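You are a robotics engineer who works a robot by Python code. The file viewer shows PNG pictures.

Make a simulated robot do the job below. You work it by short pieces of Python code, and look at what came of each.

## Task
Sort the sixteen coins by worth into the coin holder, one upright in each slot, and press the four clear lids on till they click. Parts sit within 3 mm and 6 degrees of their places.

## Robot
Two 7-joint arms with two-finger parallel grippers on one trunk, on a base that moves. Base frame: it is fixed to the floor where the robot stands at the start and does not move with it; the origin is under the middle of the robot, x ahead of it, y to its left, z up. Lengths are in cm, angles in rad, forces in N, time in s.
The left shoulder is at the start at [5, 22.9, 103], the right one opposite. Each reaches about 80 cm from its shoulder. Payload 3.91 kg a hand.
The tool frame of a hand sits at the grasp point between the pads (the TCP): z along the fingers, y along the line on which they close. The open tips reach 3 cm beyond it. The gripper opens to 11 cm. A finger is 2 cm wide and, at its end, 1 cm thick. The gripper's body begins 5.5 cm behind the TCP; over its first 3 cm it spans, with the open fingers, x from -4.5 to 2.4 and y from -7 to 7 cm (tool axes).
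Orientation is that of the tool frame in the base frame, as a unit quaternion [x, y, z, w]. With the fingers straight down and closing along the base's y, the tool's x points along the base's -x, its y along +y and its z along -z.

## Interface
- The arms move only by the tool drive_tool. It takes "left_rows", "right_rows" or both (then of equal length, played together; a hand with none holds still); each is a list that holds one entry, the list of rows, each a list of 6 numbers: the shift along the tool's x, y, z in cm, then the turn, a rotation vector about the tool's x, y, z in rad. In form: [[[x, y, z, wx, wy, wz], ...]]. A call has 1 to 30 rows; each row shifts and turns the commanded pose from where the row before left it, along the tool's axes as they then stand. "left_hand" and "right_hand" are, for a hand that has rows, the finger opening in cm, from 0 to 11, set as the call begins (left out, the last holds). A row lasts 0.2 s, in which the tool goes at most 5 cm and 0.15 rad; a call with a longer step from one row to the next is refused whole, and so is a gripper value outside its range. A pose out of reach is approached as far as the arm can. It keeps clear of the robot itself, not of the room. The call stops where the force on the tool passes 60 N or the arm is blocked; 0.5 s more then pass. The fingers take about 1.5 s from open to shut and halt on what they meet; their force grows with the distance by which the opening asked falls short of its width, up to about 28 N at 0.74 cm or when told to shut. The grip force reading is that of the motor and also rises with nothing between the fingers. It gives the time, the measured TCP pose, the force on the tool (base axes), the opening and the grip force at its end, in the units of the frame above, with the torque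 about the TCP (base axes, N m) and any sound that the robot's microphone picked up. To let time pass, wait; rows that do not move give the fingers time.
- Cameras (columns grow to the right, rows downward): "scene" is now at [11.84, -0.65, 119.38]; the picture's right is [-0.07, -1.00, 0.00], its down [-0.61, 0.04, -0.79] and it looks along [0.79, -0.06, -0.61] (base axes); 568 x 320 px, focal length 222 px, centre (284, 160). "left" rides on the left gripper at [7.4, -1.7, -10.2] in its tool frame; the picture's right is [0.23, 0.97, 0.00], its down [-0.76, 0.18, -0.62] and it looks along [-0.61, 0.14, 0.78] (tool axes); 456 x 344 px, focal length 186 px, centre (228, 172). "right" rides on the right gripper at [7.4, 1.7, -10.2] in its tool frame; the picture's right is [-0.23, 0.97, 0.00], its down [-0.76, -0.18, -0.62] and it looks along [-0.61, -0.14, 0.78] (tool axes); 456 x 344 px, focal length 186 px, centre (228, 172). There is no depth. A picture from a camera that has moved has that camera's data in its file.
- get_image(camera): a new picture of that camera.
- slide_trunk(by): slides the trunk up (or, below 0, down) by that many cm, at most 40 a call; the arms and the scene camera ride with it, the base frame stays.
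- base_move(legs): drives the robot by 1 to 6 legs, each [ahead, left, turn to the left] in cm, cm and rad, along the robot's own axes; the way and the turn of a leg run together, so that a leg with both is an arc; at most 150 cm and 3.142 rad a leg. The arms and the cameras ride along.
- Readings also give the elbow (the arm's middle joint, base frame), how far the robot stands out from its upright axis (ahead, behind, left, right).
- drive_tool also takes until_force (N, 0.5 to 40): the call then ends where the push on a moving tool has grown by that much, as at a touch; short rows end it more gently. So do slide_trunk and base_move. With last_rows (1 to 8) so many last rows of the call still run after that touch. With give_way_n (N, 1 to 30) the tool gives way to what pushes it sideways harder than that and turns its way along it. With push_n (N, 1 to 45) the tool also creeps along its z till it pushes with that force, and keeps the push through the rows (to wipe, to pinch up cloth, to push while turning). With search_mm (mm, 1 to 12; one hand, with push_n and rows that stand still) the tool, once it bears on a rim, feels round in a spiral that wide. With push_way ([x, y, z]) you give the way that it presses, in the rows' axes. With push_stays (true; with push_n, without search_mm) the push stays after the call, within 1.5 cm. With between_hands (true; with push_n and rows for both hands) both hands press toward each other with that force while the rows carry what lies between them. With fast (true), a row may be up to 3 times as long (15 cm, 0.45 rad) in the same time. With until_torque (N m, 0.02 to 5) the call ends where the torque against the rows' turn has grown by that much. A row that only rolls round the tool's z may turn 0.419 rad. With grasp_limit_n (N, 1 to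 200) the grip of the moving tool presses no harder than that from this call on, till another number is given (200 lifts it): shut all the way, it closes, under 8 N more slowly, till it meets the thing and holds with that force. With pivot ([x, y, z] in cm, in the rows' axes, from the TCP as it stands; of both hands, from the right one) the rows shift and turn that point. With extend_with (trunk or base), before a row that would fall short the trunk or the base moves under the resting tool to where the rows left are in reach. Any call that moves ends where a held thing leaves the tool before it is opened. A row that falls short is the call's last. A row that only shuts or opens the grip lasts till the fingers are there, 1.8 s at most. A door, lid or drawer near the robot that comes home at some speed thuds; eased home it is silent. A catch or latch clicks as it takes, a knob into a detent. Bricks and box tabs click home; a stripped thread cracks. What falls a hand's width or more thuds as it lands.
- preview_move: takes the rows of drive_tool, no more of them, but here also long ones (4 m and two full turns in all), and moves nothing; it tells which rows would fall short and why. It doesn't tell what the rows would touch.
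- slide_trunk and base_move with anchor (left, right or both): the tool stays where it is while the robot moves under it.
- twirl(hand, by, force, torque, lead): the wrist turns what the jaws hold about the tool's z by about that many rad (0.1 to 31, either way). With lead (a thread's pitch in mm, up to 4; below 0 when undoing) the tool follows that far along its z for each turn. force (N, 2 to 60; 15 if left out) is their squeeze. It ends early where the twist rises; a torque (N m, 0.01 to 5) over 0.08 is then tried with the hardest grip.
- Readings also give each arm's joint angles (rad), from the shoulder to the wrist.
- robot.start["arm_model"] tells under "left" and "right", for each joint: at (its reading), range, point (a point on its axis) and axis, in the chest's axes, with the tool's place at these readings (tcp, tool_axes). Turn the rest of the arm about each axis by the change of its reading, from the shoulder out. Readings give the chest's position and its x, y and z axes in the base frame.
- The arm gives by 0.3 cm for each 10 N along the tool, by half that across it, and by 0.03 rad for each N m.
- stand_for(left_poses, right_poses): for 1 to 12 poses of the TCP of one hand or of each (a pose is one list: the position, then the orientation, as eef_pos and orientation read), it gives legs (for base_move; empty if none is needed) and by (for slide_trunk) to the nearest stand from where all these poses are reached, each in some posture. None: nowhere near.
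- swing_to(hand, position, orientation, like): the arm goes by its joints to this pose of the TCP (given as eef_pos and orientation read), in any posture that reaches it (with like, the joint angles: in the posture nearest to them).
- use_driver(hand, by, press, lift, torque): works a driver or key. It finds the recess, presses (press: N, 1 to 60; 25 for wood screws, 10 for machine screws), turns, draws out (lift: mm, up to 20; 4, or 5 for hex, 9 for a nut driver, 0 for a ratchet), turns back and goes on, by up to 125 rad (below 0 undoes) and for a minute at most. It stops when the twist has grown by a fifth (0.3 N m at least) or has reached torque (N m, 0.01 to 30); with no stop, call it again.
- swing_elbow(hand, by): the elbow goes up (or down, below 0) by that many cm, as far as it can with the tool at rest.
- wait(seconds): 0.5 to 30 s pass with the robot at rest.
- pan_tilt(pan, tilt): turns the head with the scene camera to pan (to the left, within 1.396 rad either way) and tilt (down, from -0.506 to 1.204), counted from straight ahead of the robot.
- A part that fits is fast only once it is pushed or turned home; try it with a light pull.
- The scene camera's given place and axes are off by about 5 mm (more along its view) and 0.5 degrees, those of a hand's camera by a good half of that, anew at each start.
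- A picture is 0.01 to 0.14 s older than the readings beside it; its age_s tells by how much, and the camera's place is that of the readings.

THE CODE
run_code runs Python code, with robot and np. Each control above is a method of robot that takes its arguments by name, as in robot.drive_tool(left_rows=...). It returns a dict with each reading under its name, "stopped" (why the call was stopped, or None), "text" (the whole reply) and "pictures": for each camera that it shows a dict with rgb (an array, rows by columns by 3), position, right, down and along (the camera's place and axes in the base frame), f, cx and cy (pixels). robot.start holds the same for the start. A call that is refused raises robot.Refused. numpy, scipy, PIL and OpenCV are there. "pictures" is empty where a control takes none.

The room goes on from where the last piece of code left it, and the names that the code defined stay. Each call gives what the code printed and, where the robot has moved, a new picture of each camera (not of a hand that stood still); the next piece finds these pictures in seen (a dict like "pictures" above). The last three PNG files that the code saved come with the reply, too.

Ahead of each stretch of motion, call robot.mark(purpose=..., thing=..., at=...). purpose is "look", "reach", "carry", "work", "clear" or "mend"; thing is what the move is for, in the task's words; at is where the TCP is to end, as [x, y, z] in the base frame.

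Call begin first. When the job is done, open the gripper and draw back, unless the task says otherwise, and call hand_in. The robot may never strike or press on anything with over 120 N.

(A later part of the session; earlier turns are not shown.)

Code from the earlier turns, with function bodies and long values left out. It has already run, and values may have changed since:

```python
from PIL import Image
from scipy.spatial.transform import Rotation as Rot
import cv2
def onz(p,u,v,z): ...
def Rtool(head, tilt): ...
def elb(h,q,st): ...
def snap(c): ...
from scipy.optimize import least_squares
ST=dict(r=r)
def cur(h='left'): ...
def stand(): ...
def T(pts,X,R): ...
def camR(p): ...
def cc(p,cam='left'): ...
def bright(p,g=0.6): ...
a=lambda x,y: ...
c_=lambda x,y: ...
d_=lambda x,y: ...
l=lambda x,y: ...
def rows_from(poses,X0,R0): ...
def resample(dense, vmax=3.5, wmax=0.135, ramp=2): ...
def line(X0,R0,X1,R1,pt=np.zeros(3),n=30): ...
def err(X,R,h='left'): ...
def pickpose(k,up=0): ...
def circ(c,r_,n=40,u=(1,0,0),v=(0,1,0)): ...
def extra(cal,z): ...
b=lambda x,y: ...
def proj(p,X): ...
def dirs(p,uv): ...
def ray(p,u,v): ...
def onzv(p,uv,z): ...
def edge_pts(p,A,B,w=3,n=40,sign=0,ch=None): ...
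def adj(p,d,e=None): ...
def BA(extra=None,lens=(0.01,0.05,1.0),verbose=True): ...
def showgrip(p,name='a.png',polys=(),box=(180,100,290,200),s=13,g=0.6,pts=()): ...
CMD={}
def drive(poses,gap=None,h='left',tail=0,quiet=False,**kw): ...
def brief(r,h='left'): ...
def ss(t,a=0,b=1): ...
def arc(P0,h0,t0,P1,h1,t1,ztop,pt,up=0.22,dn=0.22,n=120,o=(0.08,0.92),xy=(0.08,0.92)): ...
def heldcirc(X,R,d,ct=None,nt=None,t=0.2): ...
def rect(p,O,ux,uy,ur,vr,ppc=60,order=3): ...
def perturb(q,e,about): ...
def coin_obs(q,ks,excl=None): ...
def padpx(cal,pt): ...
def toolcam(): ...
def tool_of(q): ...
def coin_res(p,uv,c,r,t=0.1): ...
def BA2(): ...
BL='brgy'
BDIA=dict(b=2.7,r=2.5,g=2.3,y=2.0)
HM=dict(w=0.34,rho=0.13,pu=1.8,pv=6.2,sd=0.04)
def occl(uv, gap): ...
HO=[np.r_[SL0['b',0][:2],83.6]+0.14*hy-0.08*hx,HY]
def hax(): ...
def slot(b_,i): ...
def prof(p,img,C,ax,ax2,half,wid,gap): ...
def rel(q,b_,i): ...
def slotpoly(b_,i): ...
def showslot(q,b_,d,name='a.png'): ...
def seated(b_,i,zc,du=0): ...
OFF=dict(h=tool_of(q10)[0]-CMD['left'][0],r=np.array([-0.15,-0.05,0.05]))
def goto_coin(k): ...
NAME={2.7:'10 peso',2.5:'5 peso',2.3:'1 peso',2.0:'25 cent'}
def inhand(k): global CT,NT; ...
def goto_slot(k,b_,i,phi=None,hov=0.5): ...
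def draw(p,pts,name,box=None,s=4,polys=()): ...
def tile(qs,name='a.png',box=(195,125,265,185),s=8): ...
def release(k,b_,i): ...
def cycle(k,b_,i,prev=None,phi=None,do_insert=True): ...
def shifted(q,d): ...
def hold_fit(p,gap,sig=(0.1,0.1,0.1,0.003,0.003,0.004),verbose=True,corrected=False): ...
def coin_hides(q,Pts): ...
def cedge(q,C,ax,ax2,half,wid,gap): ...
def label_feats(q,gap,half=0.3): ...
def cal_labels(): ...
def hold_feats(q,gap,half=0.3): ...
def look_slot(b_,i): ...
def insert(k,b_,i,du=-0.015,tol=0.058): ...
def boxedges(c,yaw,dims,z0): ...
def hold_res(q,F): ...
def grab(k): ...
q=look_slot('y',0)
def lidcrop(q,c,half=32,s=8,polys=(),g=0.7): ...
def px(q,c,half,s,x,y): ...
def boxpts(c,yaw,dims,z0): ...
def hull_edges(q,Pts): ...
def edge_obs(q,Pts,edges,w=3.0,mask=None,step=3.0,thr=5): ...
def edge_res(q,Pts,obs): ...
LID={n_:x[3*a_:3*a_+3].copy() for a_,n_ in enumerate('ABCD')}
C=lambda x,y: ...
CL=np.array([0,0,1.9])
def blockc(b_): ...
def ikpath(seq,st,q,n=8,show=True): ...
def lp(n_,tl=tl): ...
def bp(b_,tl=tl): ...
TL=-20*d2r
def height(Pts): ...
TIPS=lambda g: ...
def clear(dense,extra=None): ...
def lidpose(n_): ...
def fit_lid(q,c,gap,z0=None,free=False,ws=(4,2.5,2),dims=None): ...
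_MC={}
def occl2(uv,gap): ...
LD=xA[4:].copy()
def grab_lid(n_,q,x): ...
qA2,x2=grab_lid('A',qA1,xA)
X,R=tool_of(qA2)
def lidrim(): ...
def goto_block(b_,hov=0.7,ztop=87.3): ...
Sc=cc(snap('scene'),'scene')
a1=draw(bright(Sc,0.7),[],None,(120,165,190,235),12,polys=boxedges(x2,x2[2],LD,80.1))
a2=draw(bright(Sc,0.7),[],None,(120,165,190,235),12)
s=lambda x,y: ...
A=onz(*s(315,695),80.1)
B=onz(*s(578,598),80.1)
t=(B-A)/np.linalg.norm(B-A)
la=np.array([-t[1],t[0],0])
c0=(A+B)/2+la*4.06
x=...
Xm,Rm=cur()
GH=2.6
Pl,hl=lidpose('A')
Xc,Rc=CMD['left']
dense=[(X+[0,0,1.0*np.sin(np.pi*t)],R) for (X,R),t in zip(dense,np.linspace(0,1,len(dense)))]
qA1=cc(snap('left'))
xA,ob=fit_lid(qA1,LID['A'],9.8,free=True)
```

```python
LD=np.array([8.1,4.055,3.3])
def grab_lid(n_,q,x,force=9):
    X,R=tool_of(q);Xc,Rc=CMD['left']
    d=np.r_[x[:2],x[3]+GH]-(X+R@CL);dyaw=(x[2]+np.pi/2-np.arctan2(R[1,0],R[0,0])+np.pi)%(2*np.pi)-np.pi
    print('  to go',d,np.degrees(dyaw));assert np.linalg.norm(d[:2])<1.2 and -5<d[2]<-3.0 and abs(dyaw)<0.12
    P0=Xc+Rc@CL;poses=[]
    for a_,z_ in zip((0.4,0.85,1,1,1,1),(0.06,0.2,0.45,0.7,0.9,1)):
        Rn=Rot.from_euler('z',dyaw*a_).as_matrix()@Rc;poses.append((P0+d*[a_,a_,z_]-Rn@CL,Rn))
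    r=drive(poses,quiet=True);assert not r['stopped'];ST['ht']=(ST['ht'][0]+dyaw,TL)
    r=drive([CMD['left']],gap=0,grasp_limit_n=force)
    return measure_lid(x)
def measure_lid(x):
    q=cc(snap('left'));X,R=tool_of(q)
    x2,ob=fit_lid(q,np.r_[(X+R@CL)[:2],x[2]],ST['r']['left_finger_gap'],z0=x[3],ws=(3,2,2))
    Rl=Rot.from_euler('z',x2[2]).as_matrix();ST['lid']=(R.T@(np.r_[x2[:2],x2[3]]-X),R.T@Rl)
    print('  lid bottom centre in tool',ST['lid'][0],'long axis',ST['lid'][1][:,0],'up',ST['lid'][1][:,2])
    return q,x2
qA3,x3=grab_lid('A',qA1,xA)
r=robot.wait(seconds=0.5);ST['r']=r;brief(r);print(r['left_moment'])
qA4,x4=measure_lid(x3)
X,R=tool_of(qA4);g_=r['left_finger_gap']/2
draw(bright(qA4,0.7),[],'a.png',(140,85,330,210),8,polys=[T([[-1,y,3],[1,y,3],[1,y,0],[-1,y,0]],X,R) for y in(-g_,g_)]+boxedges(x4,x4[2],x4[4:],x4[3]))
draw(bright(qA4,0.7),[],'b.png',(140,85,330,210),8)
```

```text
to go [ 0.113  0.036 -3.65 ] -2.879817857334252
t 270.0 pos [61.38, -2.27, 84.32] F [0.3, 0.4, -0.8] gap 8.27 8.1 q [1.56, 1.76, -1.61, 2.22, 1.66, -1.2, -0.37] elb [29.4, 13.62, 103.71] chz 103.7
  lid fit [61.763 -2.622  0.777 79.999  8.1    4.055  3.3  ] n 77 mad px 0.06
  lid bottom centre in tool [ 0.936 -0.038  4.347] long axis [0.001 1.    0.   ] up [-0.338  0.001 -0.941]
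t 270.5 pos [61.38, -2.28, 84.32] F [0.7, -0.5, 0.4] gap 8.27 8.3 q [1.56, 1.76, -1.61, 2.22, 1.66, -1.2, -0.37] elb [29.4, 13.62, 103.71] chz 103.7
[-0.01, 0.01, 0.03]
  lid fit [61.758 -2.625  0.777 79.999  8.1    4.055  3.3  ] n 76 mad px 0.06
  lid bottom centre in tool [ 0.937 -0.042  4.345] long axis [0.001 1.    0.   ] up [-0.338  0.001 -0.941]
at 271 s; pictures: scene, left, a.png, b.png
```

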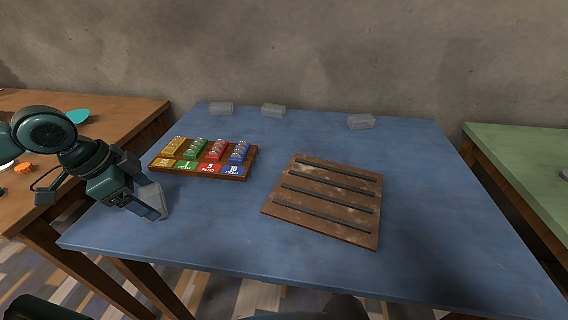

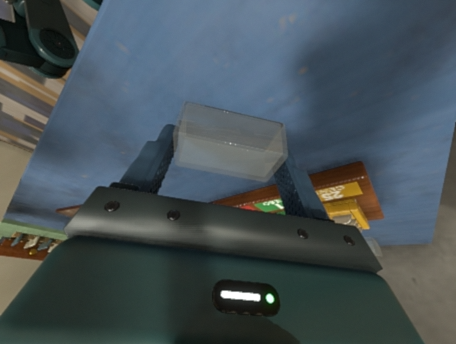

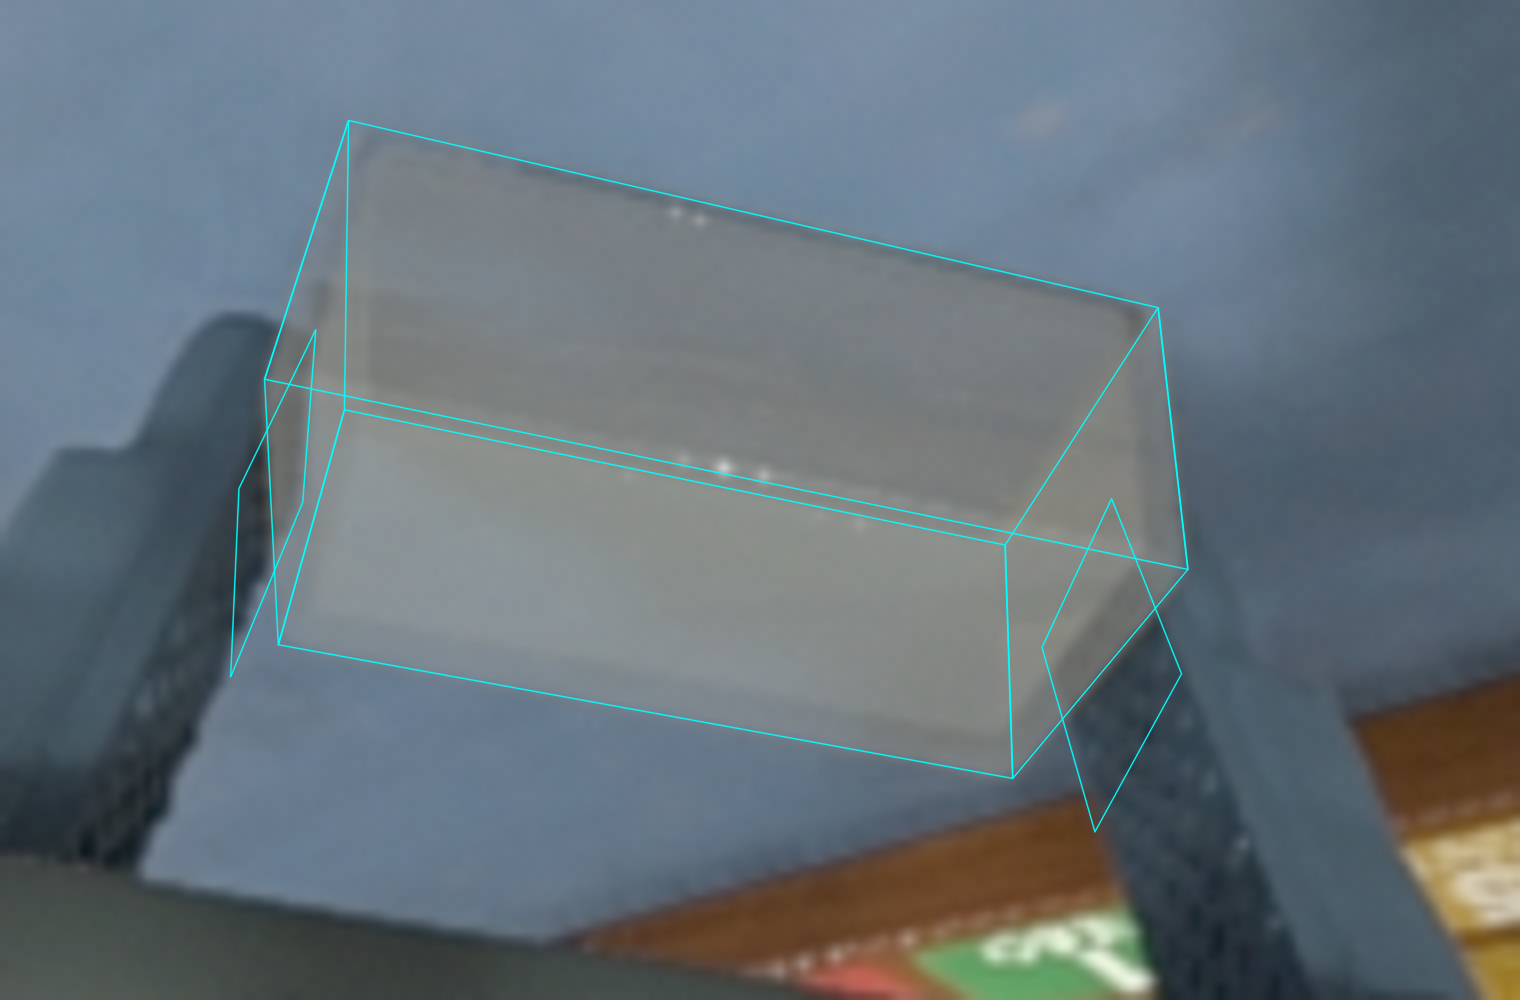

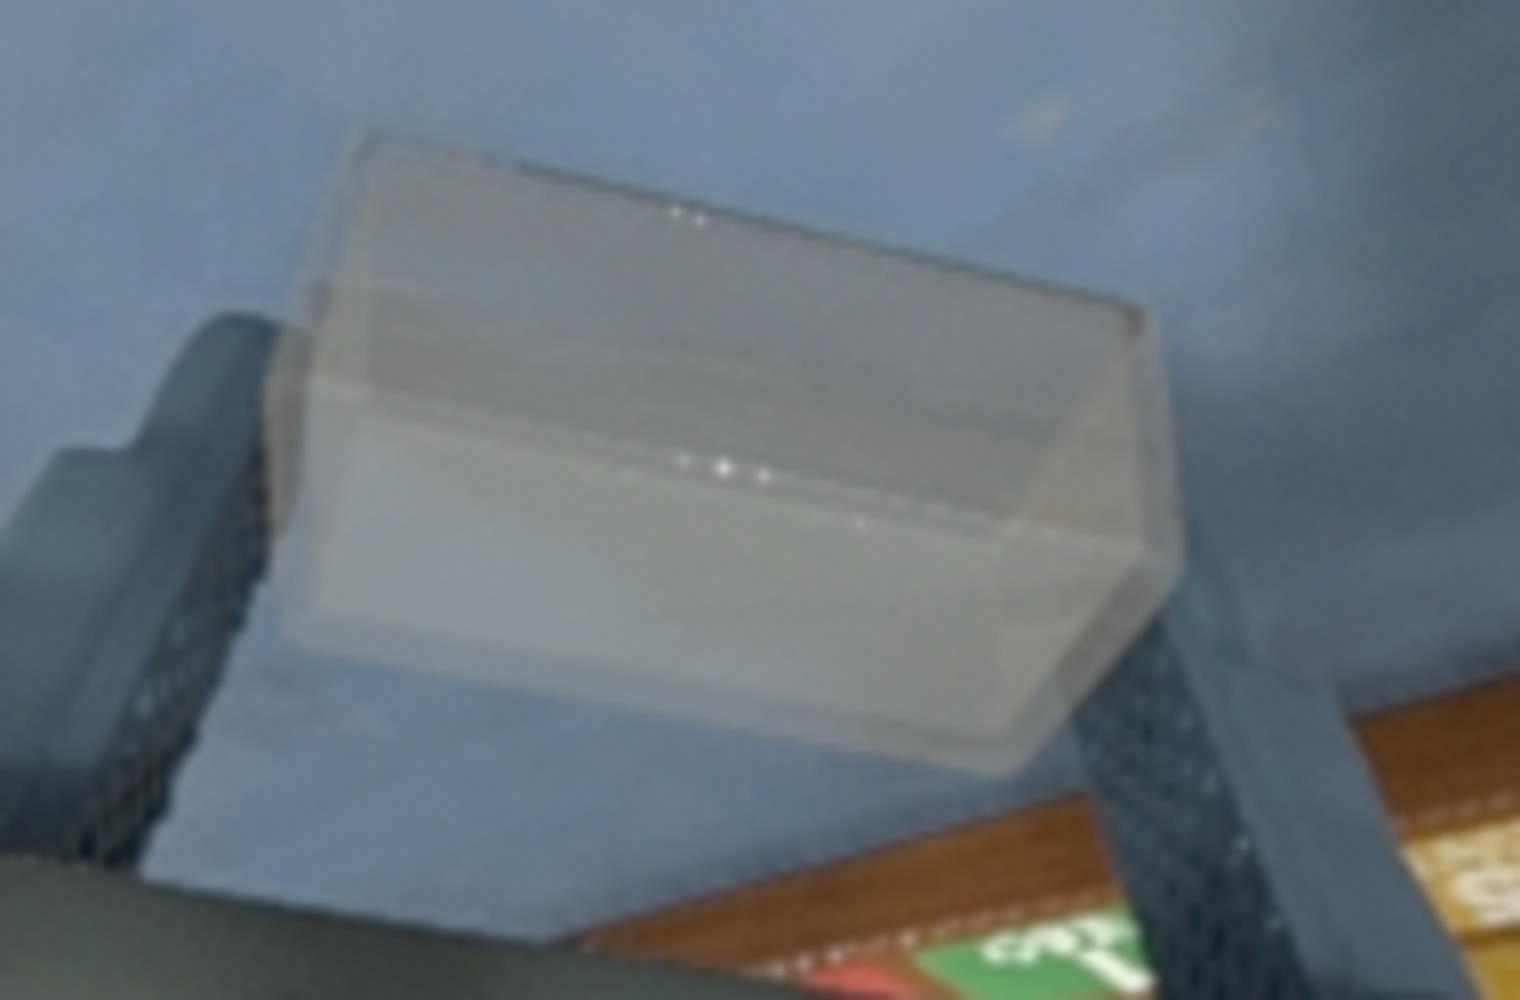

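```python
robot.mark(purpose="carry",thing="clear lid onto the 10 peso block",at=(CMD['left'][0]+[0,0,1.5]).tolist())
Xc,Rc=CMD['left']
r=drive([(Xc+[0,0,z],Rc) for z in(0.15,0.45,0.85,1.25,1.5)],tail=2)
def lid_in_hand(p,gap,ws=(3,2,2),verbose=True):
    tc=toolcam();tc=dict(tc);tc['rgb']=p['rgb'];pl,Rl=ST['lid'];B0=boxpts(np.zeros(2),0,LD,0);piv=np.array([0,0,2.0])
    def pose_(e): Rn=Rl@Rot.from_rotvec(e[3:]).as_matrix();return pl+Rl@(piv+e[:3])-Rn@piv,Rn
    def pts(e): a,b=pose_(e);return B0@b.T+a
    e=np.zeros(6);sg=np.array([0.1,0.15,0.15,0.03,0.01,0.01])
    for w in ws:
        ob=edge_obs(tc,pts(e),hull_edges(tc,pts(e)),w,mask=lambda G:occl2(G,gap))
        def f(e): rs=edge_res(tc,pts(e),ob)/0.3;return np.r_[np.sign(rs)*np.sqrt(2*np.log1p(rs**2/2)),e/sg]
        e=least_squares(f,e,x_scale=sg).x
    rs=edge_res(tc,pts(e),ob)
    if verbose: print('  in hand: shift',e[:3],'turn',np.degrees(e[3:]).round(2),'n',len(ob),'mad %.2f'%np.median(np.abs(rs)))
    return e,pose_(e)
p=snap('left');e,ps=lid_in_hand(p,8.27)
def lidedges(X,R):
    pl,Rl=ST['lid'];return [T(np.array(e)@Rl.T+pl,X,R) for e in boxedges(np.zeros(2),0,LD,0)]
q=cc(p);draw(bright(q,0.7),[],'a.png',(140,85,330,210),8,polys=lidedges(*tool_of(q)))
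```

```text
t 272.0 pos [61.51, -2.28, 86.06] F [-0.3, 0.0, -0.3] gap 8.27 7.9 q [1.58, 1.76, -1.57, 2.22, 1.7, -1.25, -0.36] elb [29.1, 13.39, 103.85] chz 103.7
  in hand: shift [ 0.001 -0.035  0.018] turn [ 1.36 -0.41  0.35] n 76 mad 0.09
at 272 s; pictures: scene, left, a.png
```

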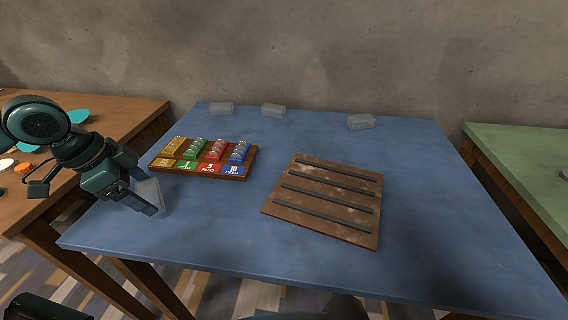

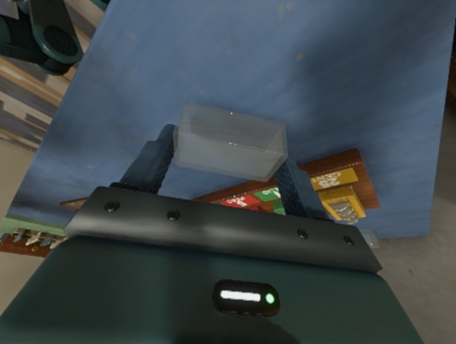

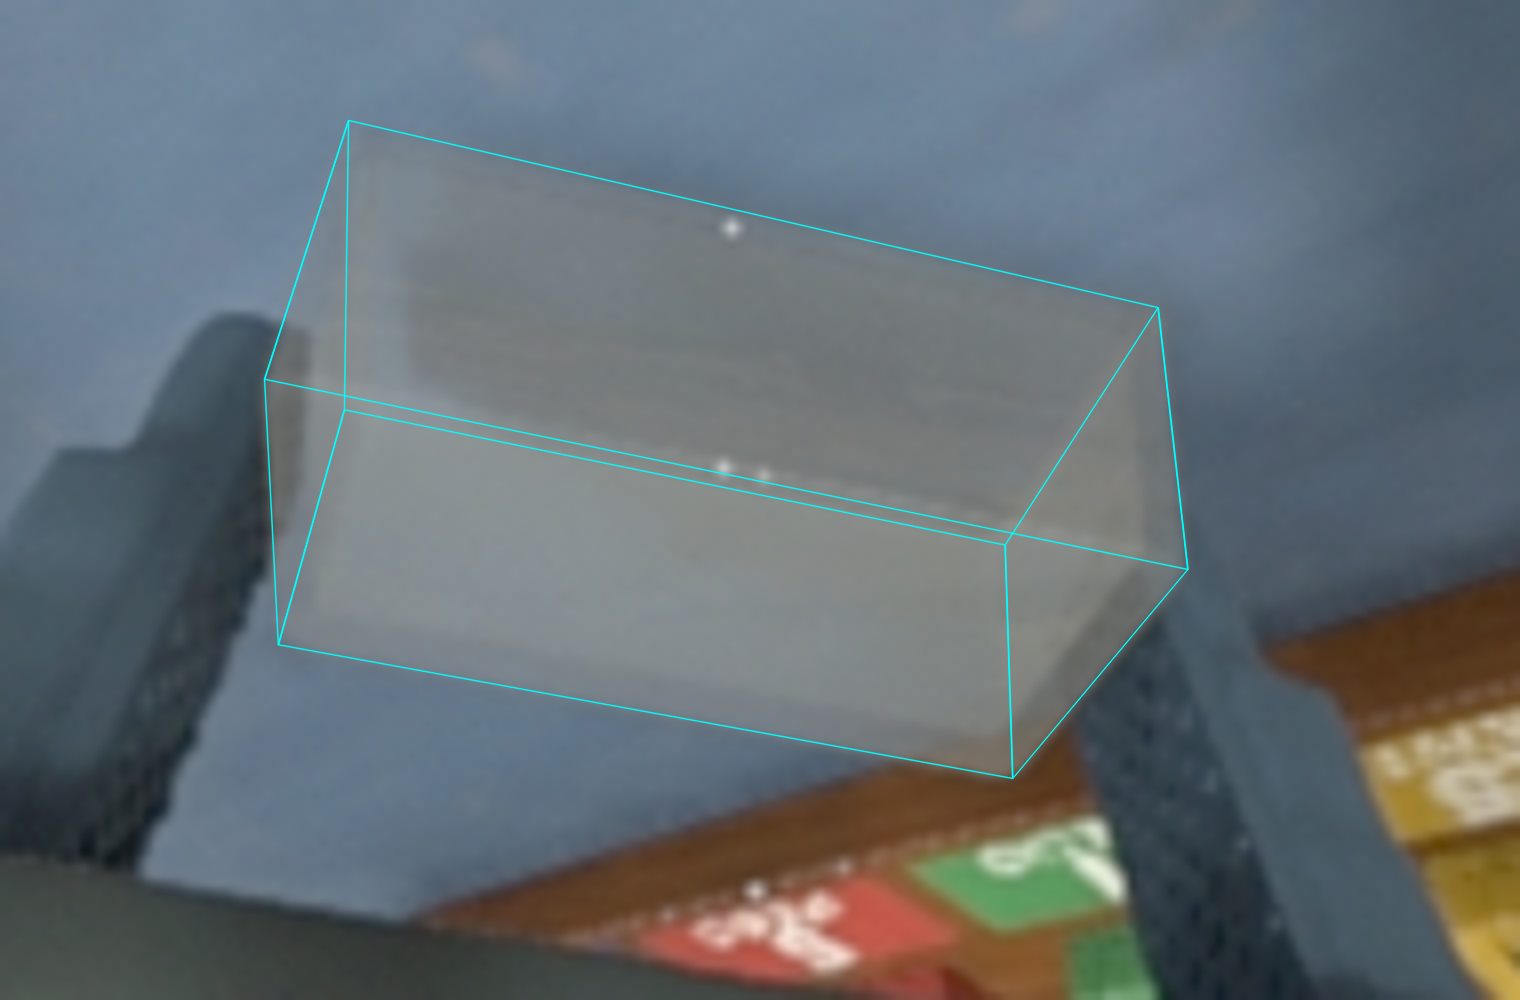

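```python
def goto_block(b_,hov=0.7,ztop=86.7):
    pl,Rl=ST['lid'];Xc,Rc=CMD['left'];h0,t0=ST['ht'];ux,uy=hax()
    R1=Rtool(HO[1]+np.pi/2,TL);la=R1@Rl[:,0];h1=HO[1]+np.pi/2-((np.arctan2(la[1],la[0])-HO[1]+np.pi/2)%np.pi-np.pi/2)
    P1=slot(b_,0)+ux*2.7+[0,0,hov]-OFF['b']
    dense=arc(Xc+Rc@pl,h0,t0,P1,h1,TL,ztop,pl,up=0.16,dn=0.12,o=(0.08,0.86),xy=(0.1,0.86))
    poses=resample(dense,vmax=2.3,wmax=0.11,ramp=3);c=clear(dense);c2=clear(dense[14:-20],lidrim());print('  clear',c,c2,len(poses))
    assert c[0]>1 and c2[0]>0.5
    pv=robot.preview_move(left_rows=[rows_from(poses,*CMD['left'])[:30]])['text'];assert pv.startswith('every row'),pv
    robot.mark(purpose="carry",thing="clear lid onto the %s block"%NAME[BDIA[b_]],at=(poses[-1][0]-[0,0,hov+1.4]).tolist())
    r=drive(poses,tail=1);ST['ht']=(h1,TL);assert not r['stopped']
LID.pop('A');OFF['b']=np.array([-0.03,-0.02,0.02])
goto_block('b')
pB1=snap('left');q=cc(pB1);X,R=tool_of(q);e,ps=lid_in_hand(pB1,8.27)
def blockedges(b_): return boxedges(blockc(b_),HO[1],(7.58,3.52,1.42),blockc(b_)[2])
draw(bright(q,0.7),[],'a.png',(60,0,400,230),5,polys=lidedges(X,R)+[e for b_ in BL for e in blockedges(b_)[1:2]])
draw(bright(q,0.7),[],'b.png',(60,0,400,230),5)
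```

```text
clear (9.28, 119, 120) (0.92, 85, 86) 16
t 275.8 pos [81.53, -14.1, 88.4] F [-0.1, 0.2, 0.2] gap 8.27 8.1 q [1.61, 0.89, -1.5, 1.43, 1.86, -1.46, -0.92] elb [54.04, 5.91, 103.5] chz 102.49
  in hand: shift [-0.006 -0.093  0.036] turn [ 4.57  0.1  -0.06] n 62 mad 0.20
at 276 s; pictures: scene, left, a.png, b.png
```

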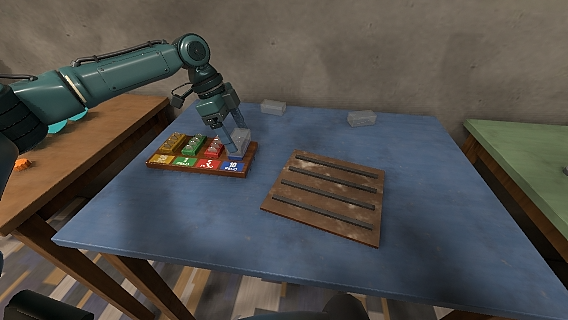

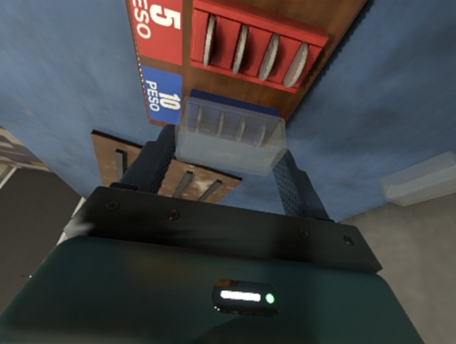

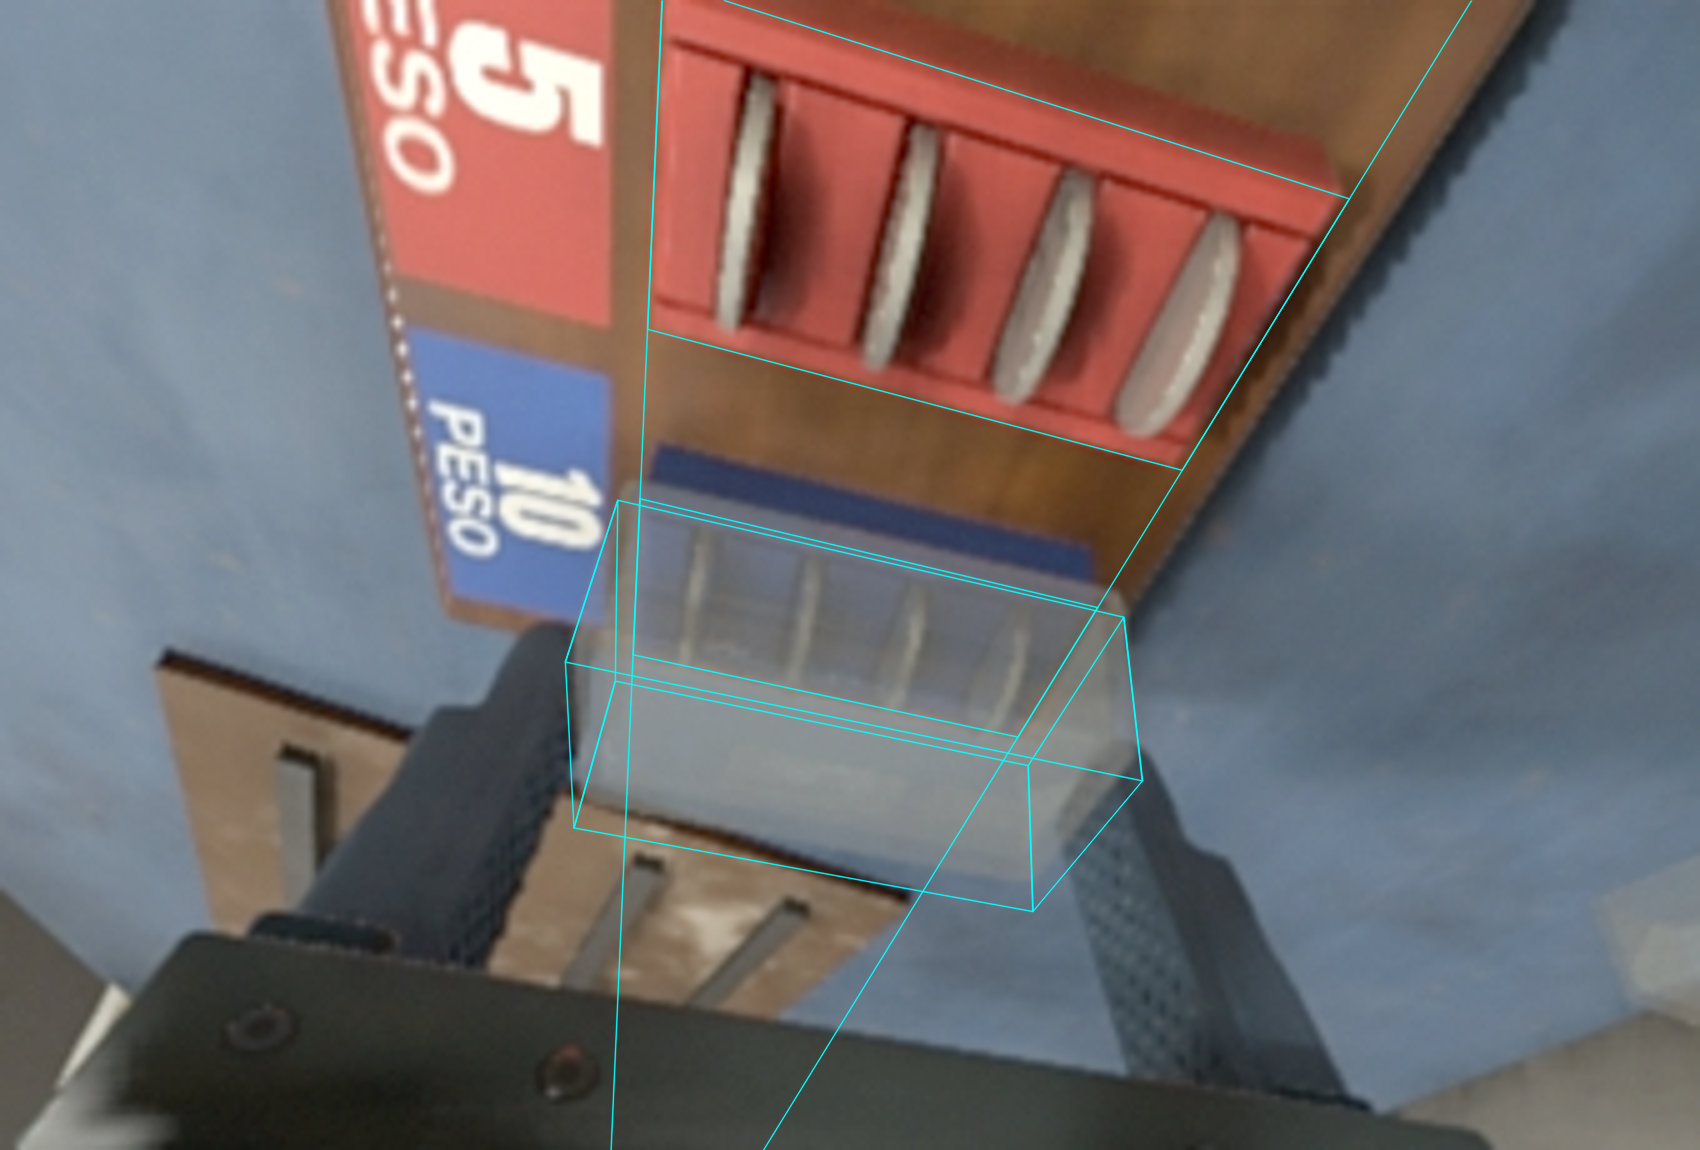

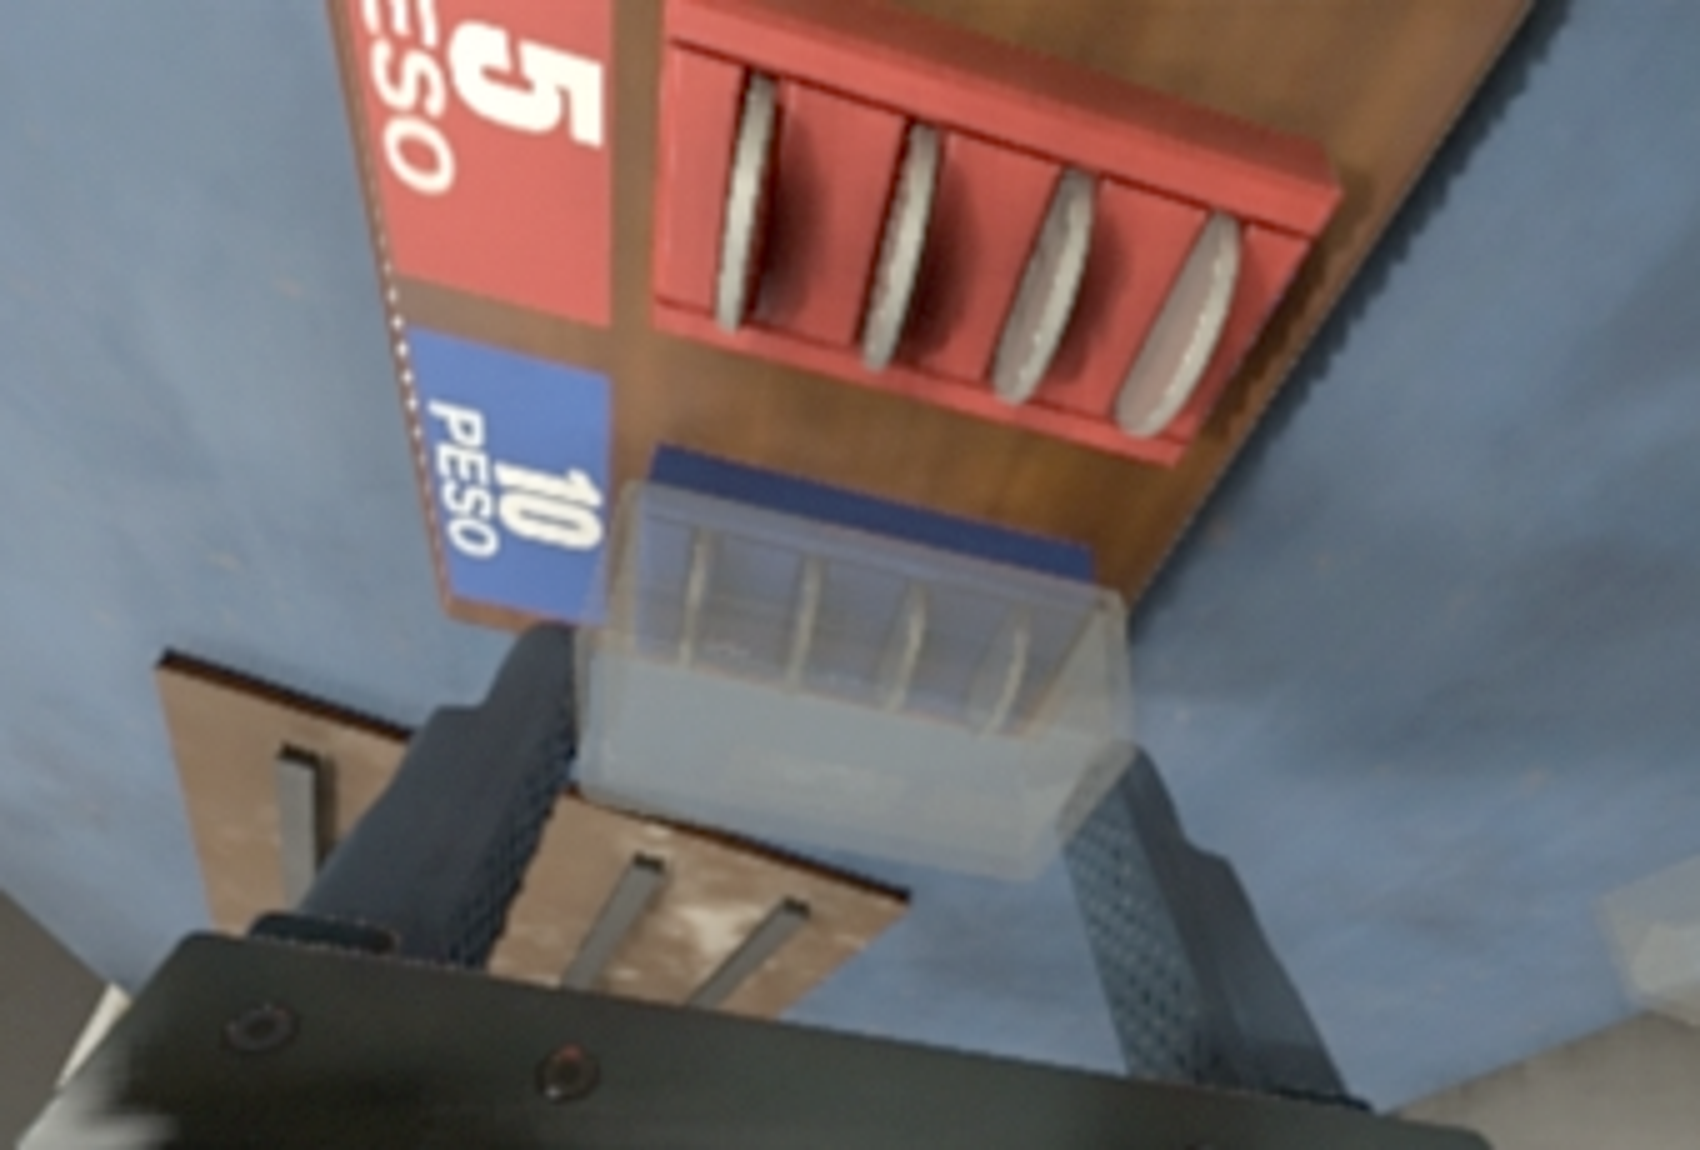

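```python
pB2=snap('left')
ST['lid0']=ST['lid'];pl,Rl=ST['lid0']
def lid_in_hand(p,gap,ws=(3,2,2),sg=(0.1,0.4,0.4,0.1,0.02,0.02),e0=None,verbose=True):
    tc=toolcam();tc=dict(tc);tc['rgb']=p['rgb'];pl,Rl=ST['lid'];B0=boxpts(np.zeros(2),0,LD,0);piv=np.array([0,0,2.0]);sg=np.array(sg)
    def pose_(e): Rn=Rl@Rot.from_rotvec(e[3:]).as_matrix();return pl+Rl@(piv+e[:3])-Rn@piv,Rn
    def pts(e): a,b=pose_(e);return B0@b.T+a
    e=np.zeros(6) if e0 is None else np.array(e0,float)
    for w in ws:
        ob=edge_obs(tc,pts(e),hull_edges(tc,pts(e)),w,mask=lambda G:occl2(G,gap-0.0),thr=4)
        def f(e): rs=edge_res(tc,pts(e),ob)/0.3;return np.r_[np.sign(rs)*np.sqrt(2*np.log1p(rs**2/2)),e/sg]
        s_=least_squares(f,e,x_scale=sg);e=s_.x
    rs=edge_res(tc,pts(e),ob);sd=np.sqrt(np.diag(np.linalg.inv(s_.jac.T@s_.jac)))
    if verbose: print('  in hand: shift',e[:3],'turn',np.degrees(e[3:]).round(2),'n',len(ob),'mad %.2f'%np.median(np.abs(rs)),'sd',sd[:3].round(2),np.degrees(sd[3:]).round(1))
    return e,pose_(e)
for p_ in(pB1,pB2): e,ps=lid_in_hand(p_,8.27,e0=[0,0,-0.5,0,0,0])
q,F,rs=hold_fit(pB2,8.27,sig=(0.12,0.12,0.12,0.003,0.003,0.003))
print([(f_[0]+f_[1],round(float(r_),2)) for f_,r_ in zip(F,rs)])
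ST['lid']=ps;X,R=tool_of(q)
def lidrel(q,b_):
    X,R=tool_of(q);pl,Rl=ST['lid'];ux,uy=hax();d=X+R@pl-(slot(b_,0)+ux*2.7);A=R@Rl;s_=np.sign(A[:,0]@ux)
    return np.array([d@ux,d@uy,d[2]]),np.degrees([np.arcsin(s_*A[:,0]@uy),np.arcsin(A[:,2]@ux),np.arcsin(A[:,2]@uy)])
print(lidrel(q,'b'))
draw(bright(q,0.7),[],'a.png',(150,70,310,190),10,polys=lidedges(X,R)+blockedges('b')[:2])
draw(bright(q,0.7),[],'b.png',(150,70,310,190),10)
```

```text
in hand: shift [-0.074  0.127 -0.402] turn [ 1.68  0.9  -0.46] n 79 mad 0.10 sd [0.01 0.02 0.03] [0.7 0.4 0.4]
  in hand: shift [-0.075  0.128 -0.402] turn [ 1.7   0.92 -0.49] n 79 mad 0.09 sd [0.01 0.02 0.03] [0.7 0.4 0.4]
holder fit: n 24 inl 20 mad 0.015 e [0.079 0.086 0.066] [0.   0.03 0.17]
[('vb', -0.01), ('vb', -0.01), ('vb', -0.0), ('vr', 0.04), ('vr', -0.01), ('vr', 0.06), ('vr', -0.01), ('vr', 0.03), ('vr', -0.0), ('vr', 0.01), ('vr', -0.02), ('uLb', -0.03), ('uLb', -0.03), ('uLb', 0.01), ('uLb', 0.01), ('vLb', 0.02), ('vLb', -0.03), ('vLb', -0.03), ('vLb', -0.03), ('uLr', 0.0), ('uLr', 0.0), ('vLr', 0.02), ('vLr', 0.02), ('vLr', 0.02)]
(array([0.002, 0.281, 0.134]), array([ 0.026,  1.016, -1.482]))
at 276 s; pictures: a.png, b.png
```

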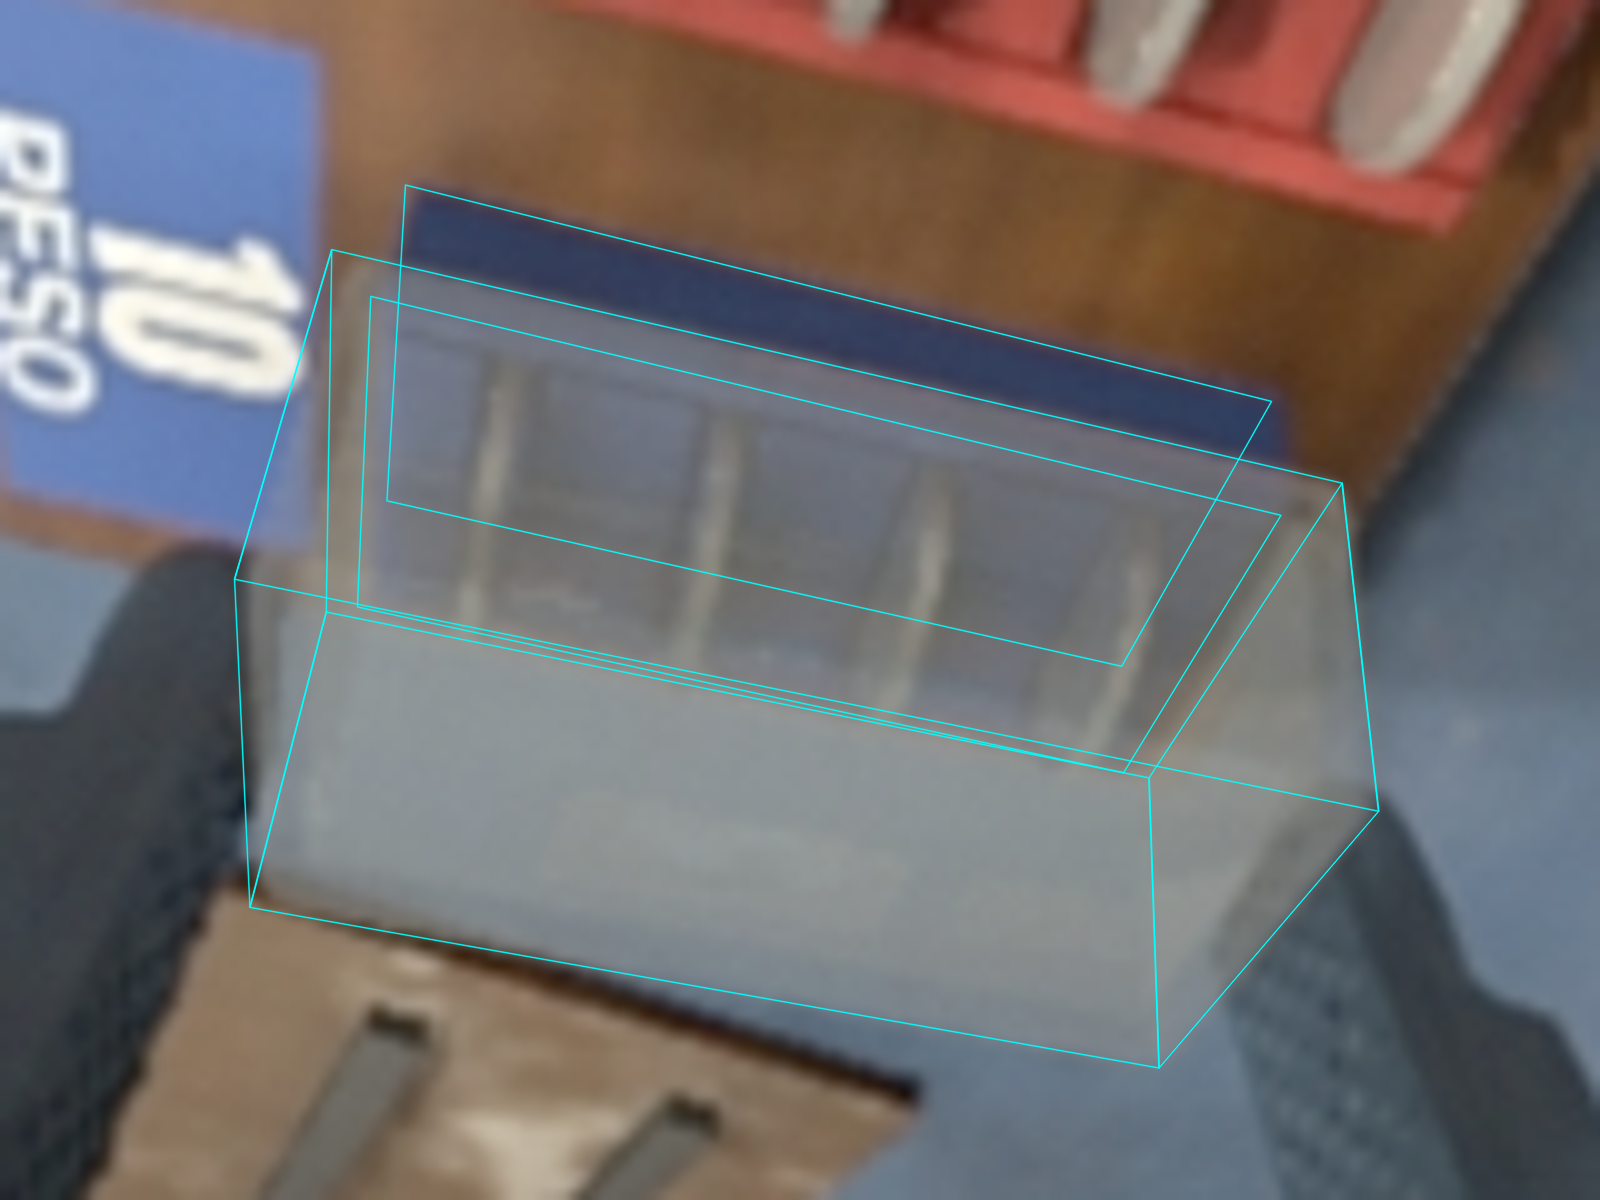

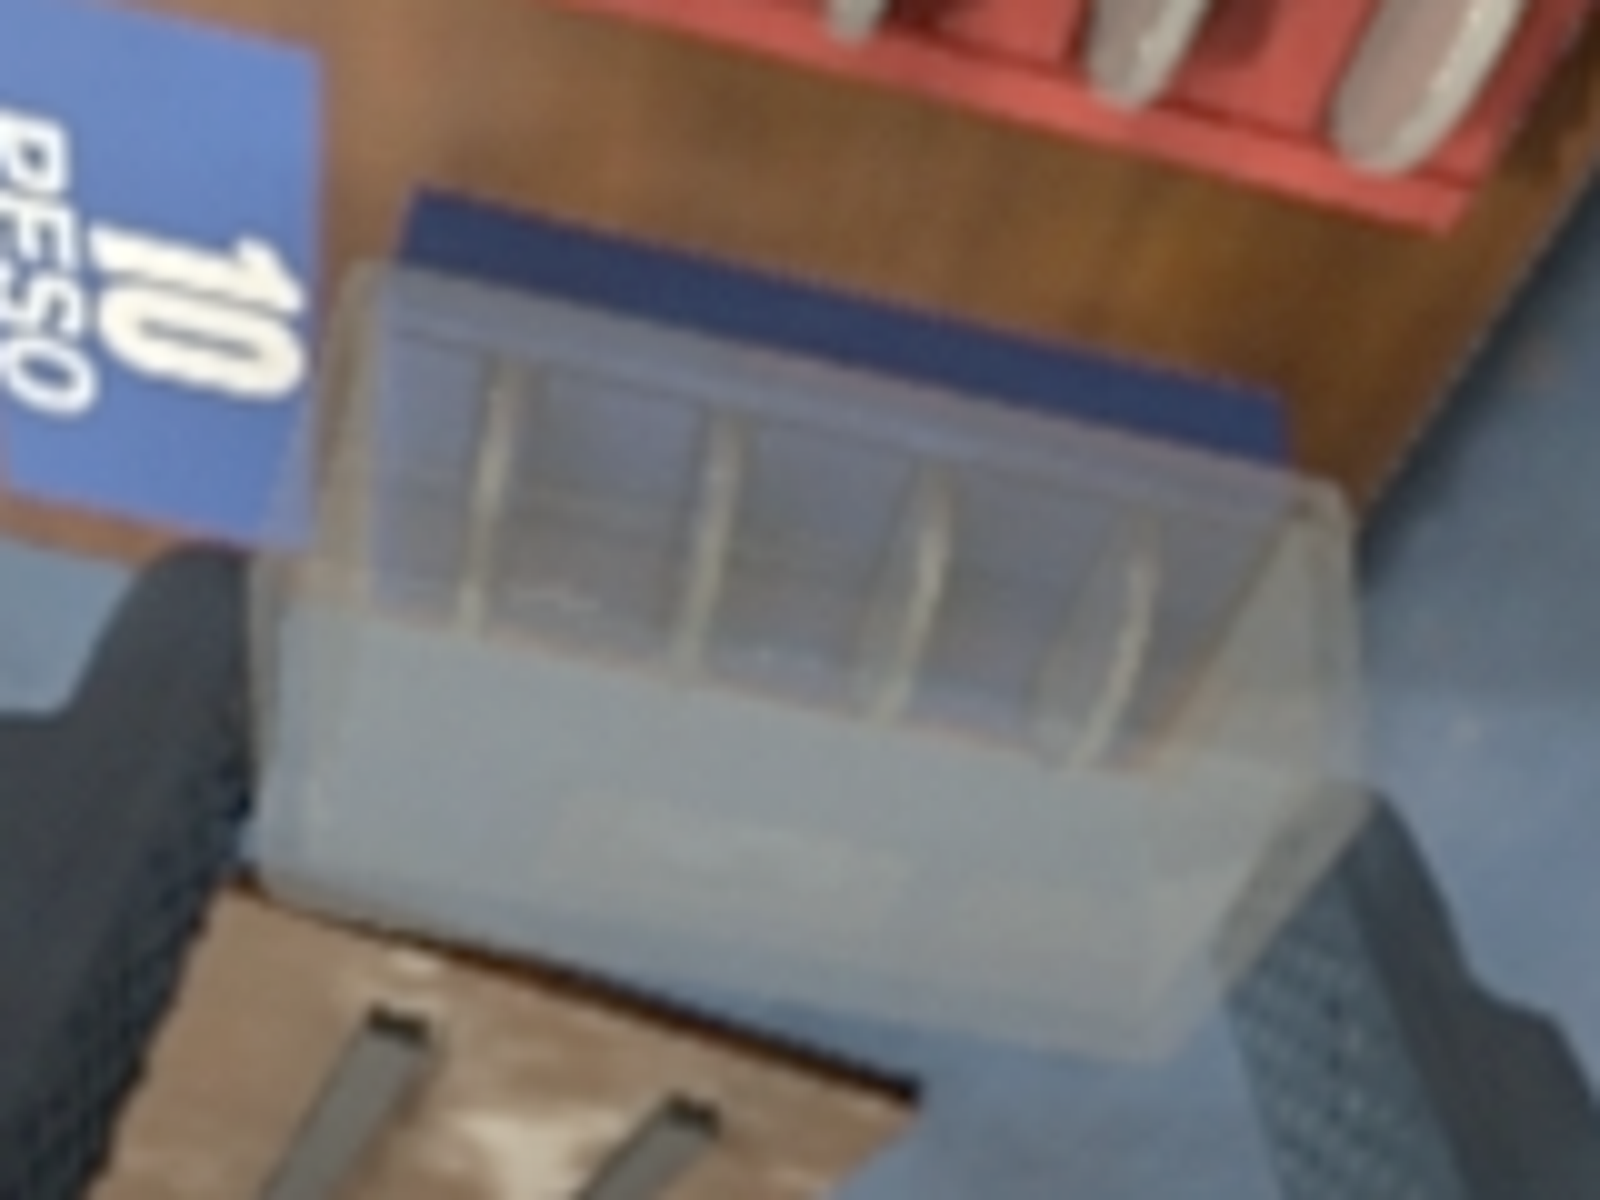

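```python
HM.update(Lb=7.5,Wb=3.5,ub=2.7,Hb=1.42)
CAPPED=set()
def blockpts(b_):
    ux,uy=hax();return boxpts(slot(b_,0)+ux*HM['ub'],HO[1],(HM['Lb'],HM['Wb'],HM['Hb']),HO[0][2]-HM['Hb'])
def side_mask(q,gap,held=True):
    m=np.zeros((344,456),np.uint8);occl2(np.zeros((1,2)),gap);m|=_MC[round(gap,1)];o=q['position'];al=np.array(q['along'])
    def fill(Pts):
        if ((Pts-o)@al>1).all(): cv2.fillConvexPoly(m,cv2.convexHull(np.round(proj(q,Pts)).astype(np.int32)),1)
    if held:
        X,R=tool_of(q);pl,Rl=ST['lid'];fill(T(boxpts(np.zeros(2),0,LD+[0.15,0.15,0.1],-0.05)@Rl.T+pl,X,R))
    ux,uy=hax()
    for b_ in BL:
        if b_ in CAPPED: fill(boxpts(slot(b_,0)+ux*HM['ub'],HO[1],LD+0.15,HO[0][2]-HM['Hb']))
    mc=m.copy()
    for b_ in BL:
        for i in range(4):
            Pts=np.array([p_ for c_ in seated(b_,i,0.05) for p_ in c_ if p_[2]>HO[0][2]-0.1])
            if ((Pts-o)@al>1).all(): cv2.fillConvexPoly(m,cv2.convexHull(np.round(proj(q,Pts)).astype(np.int32)),1)
    return (lambda G:m[np.clip(G[...,1].astype(int),0,343),np.clip(G[...,0].astype(int),0,455)]>0),(lambda G:mc[np.clip(G[...,1].astype(int),0,343),np.clip(G[...,0].astype(int),0,455)]>0)
def side_fit(p,gap,held=True,free=False,sig=(0.15,0.15,0.12,0.003,0.003,0.004),e0=None):
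    q0=cc(p);about=tool_of(q0)[0];e=np.zeros(6) if e0 is None else np.array(e0,float);sig=np.array(sig);keys_=['Lb','Wb','ub','Hb'];y=np.array([HM[k_] for k_ in keys_]);y0=y.copy();sy=np.array([0.1,0.1,0.15,0.05]) if free else np.full(4,1e-4)
    for w in(3.5,2.2,2):
        q=perturb(q0,e,about);mk,mk2=side_mask(q,gap,held)
        F=[f_ for f_ in hold_feats(q,gap,0.3) if not mk2(np.array([f_[4]+d_ for d_ in([0,0],[2,0],[-2,0],[0,2],[0,-2])])).any() and (f_[0] in('uL','vL') or f_[1] not in CAPPED)]
        EO={}
        for b_ in BL:
            Pts=blockpts(b_)
            if b_ in CAPPED or ((Pts-q['position'])@np.array(q['along'])<2).any(): continue
            EO[b_]=edge_obs(q,Pts,hull_edges(q,Pts),w,mask=lambda G:mk(G[3:-3]),thr=6)
        def f(x):
            for k_,v_ in zip(keys_,x[6:]): HM[k_]=v_
            qq=perturb(q0,x[:6],about);rs=np.r_[hold_res(qq,F)/0.025 if F else [],np.concatenate([edge_res(qq,blockpts(b_),o)/0.4 for b_,o in EO.items()]) if EO else []]
            return np.r_[np.sign(rs)*np.sqrt(2*np.log1p(rs**2/2)),x[:6]/sig,(x[6:]-y0)/sy]
        s_=least_squares(f,np.r_[e,y],x_scale=np.r_[sig,sy]);e=s_.x[:6];y=s_.x[6:];f(s_.x)
    q=perturb(q0,e,about);sd=np.sqrt(np.diag(np.linalg.inv(s_.jac.T@s_.jac)))
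    print('  side fit e',e[:3],np.degrees(e[3:]).round(2),'sd',sd[:3].round(3),'nF',len(F),{b_:len(o) for b_,o in EO.items()},'med',np.median(np.abs(s_.fun)).round(2),y if free else '')
    return q
q=side_fit(pB2,8.27,free=True);print(lidrel(q,'b'))
def blockedges(b_):
    ux,uy=hax();return boxedges(slot(b_,0)+ux*HM['ub'],HO[1],(HM['Lb'],HM['Wb'],HM['Hb']),HO[0][2]-HM['Hb'])
draw(bright(q,0.7),[],'a.png',(150,0,350,150),8,polys=blockedges('b')[:2]+blockedges('r')[:2])
```

```text
side fit e [0.06  0.023 0.039] [ 0.03 -0.   -0.03] sd [0.02  0.012 0.029] nF 19 {'b': 29, 'r': 102, 'g': 0} med 0.25 [7.466 3.468 2.733 1.448]
(array([-0.022,  0.223,  0.107]), array([-0.174,  0.97 , -1.51 ]))
at 276 s; pictures: a.png
```

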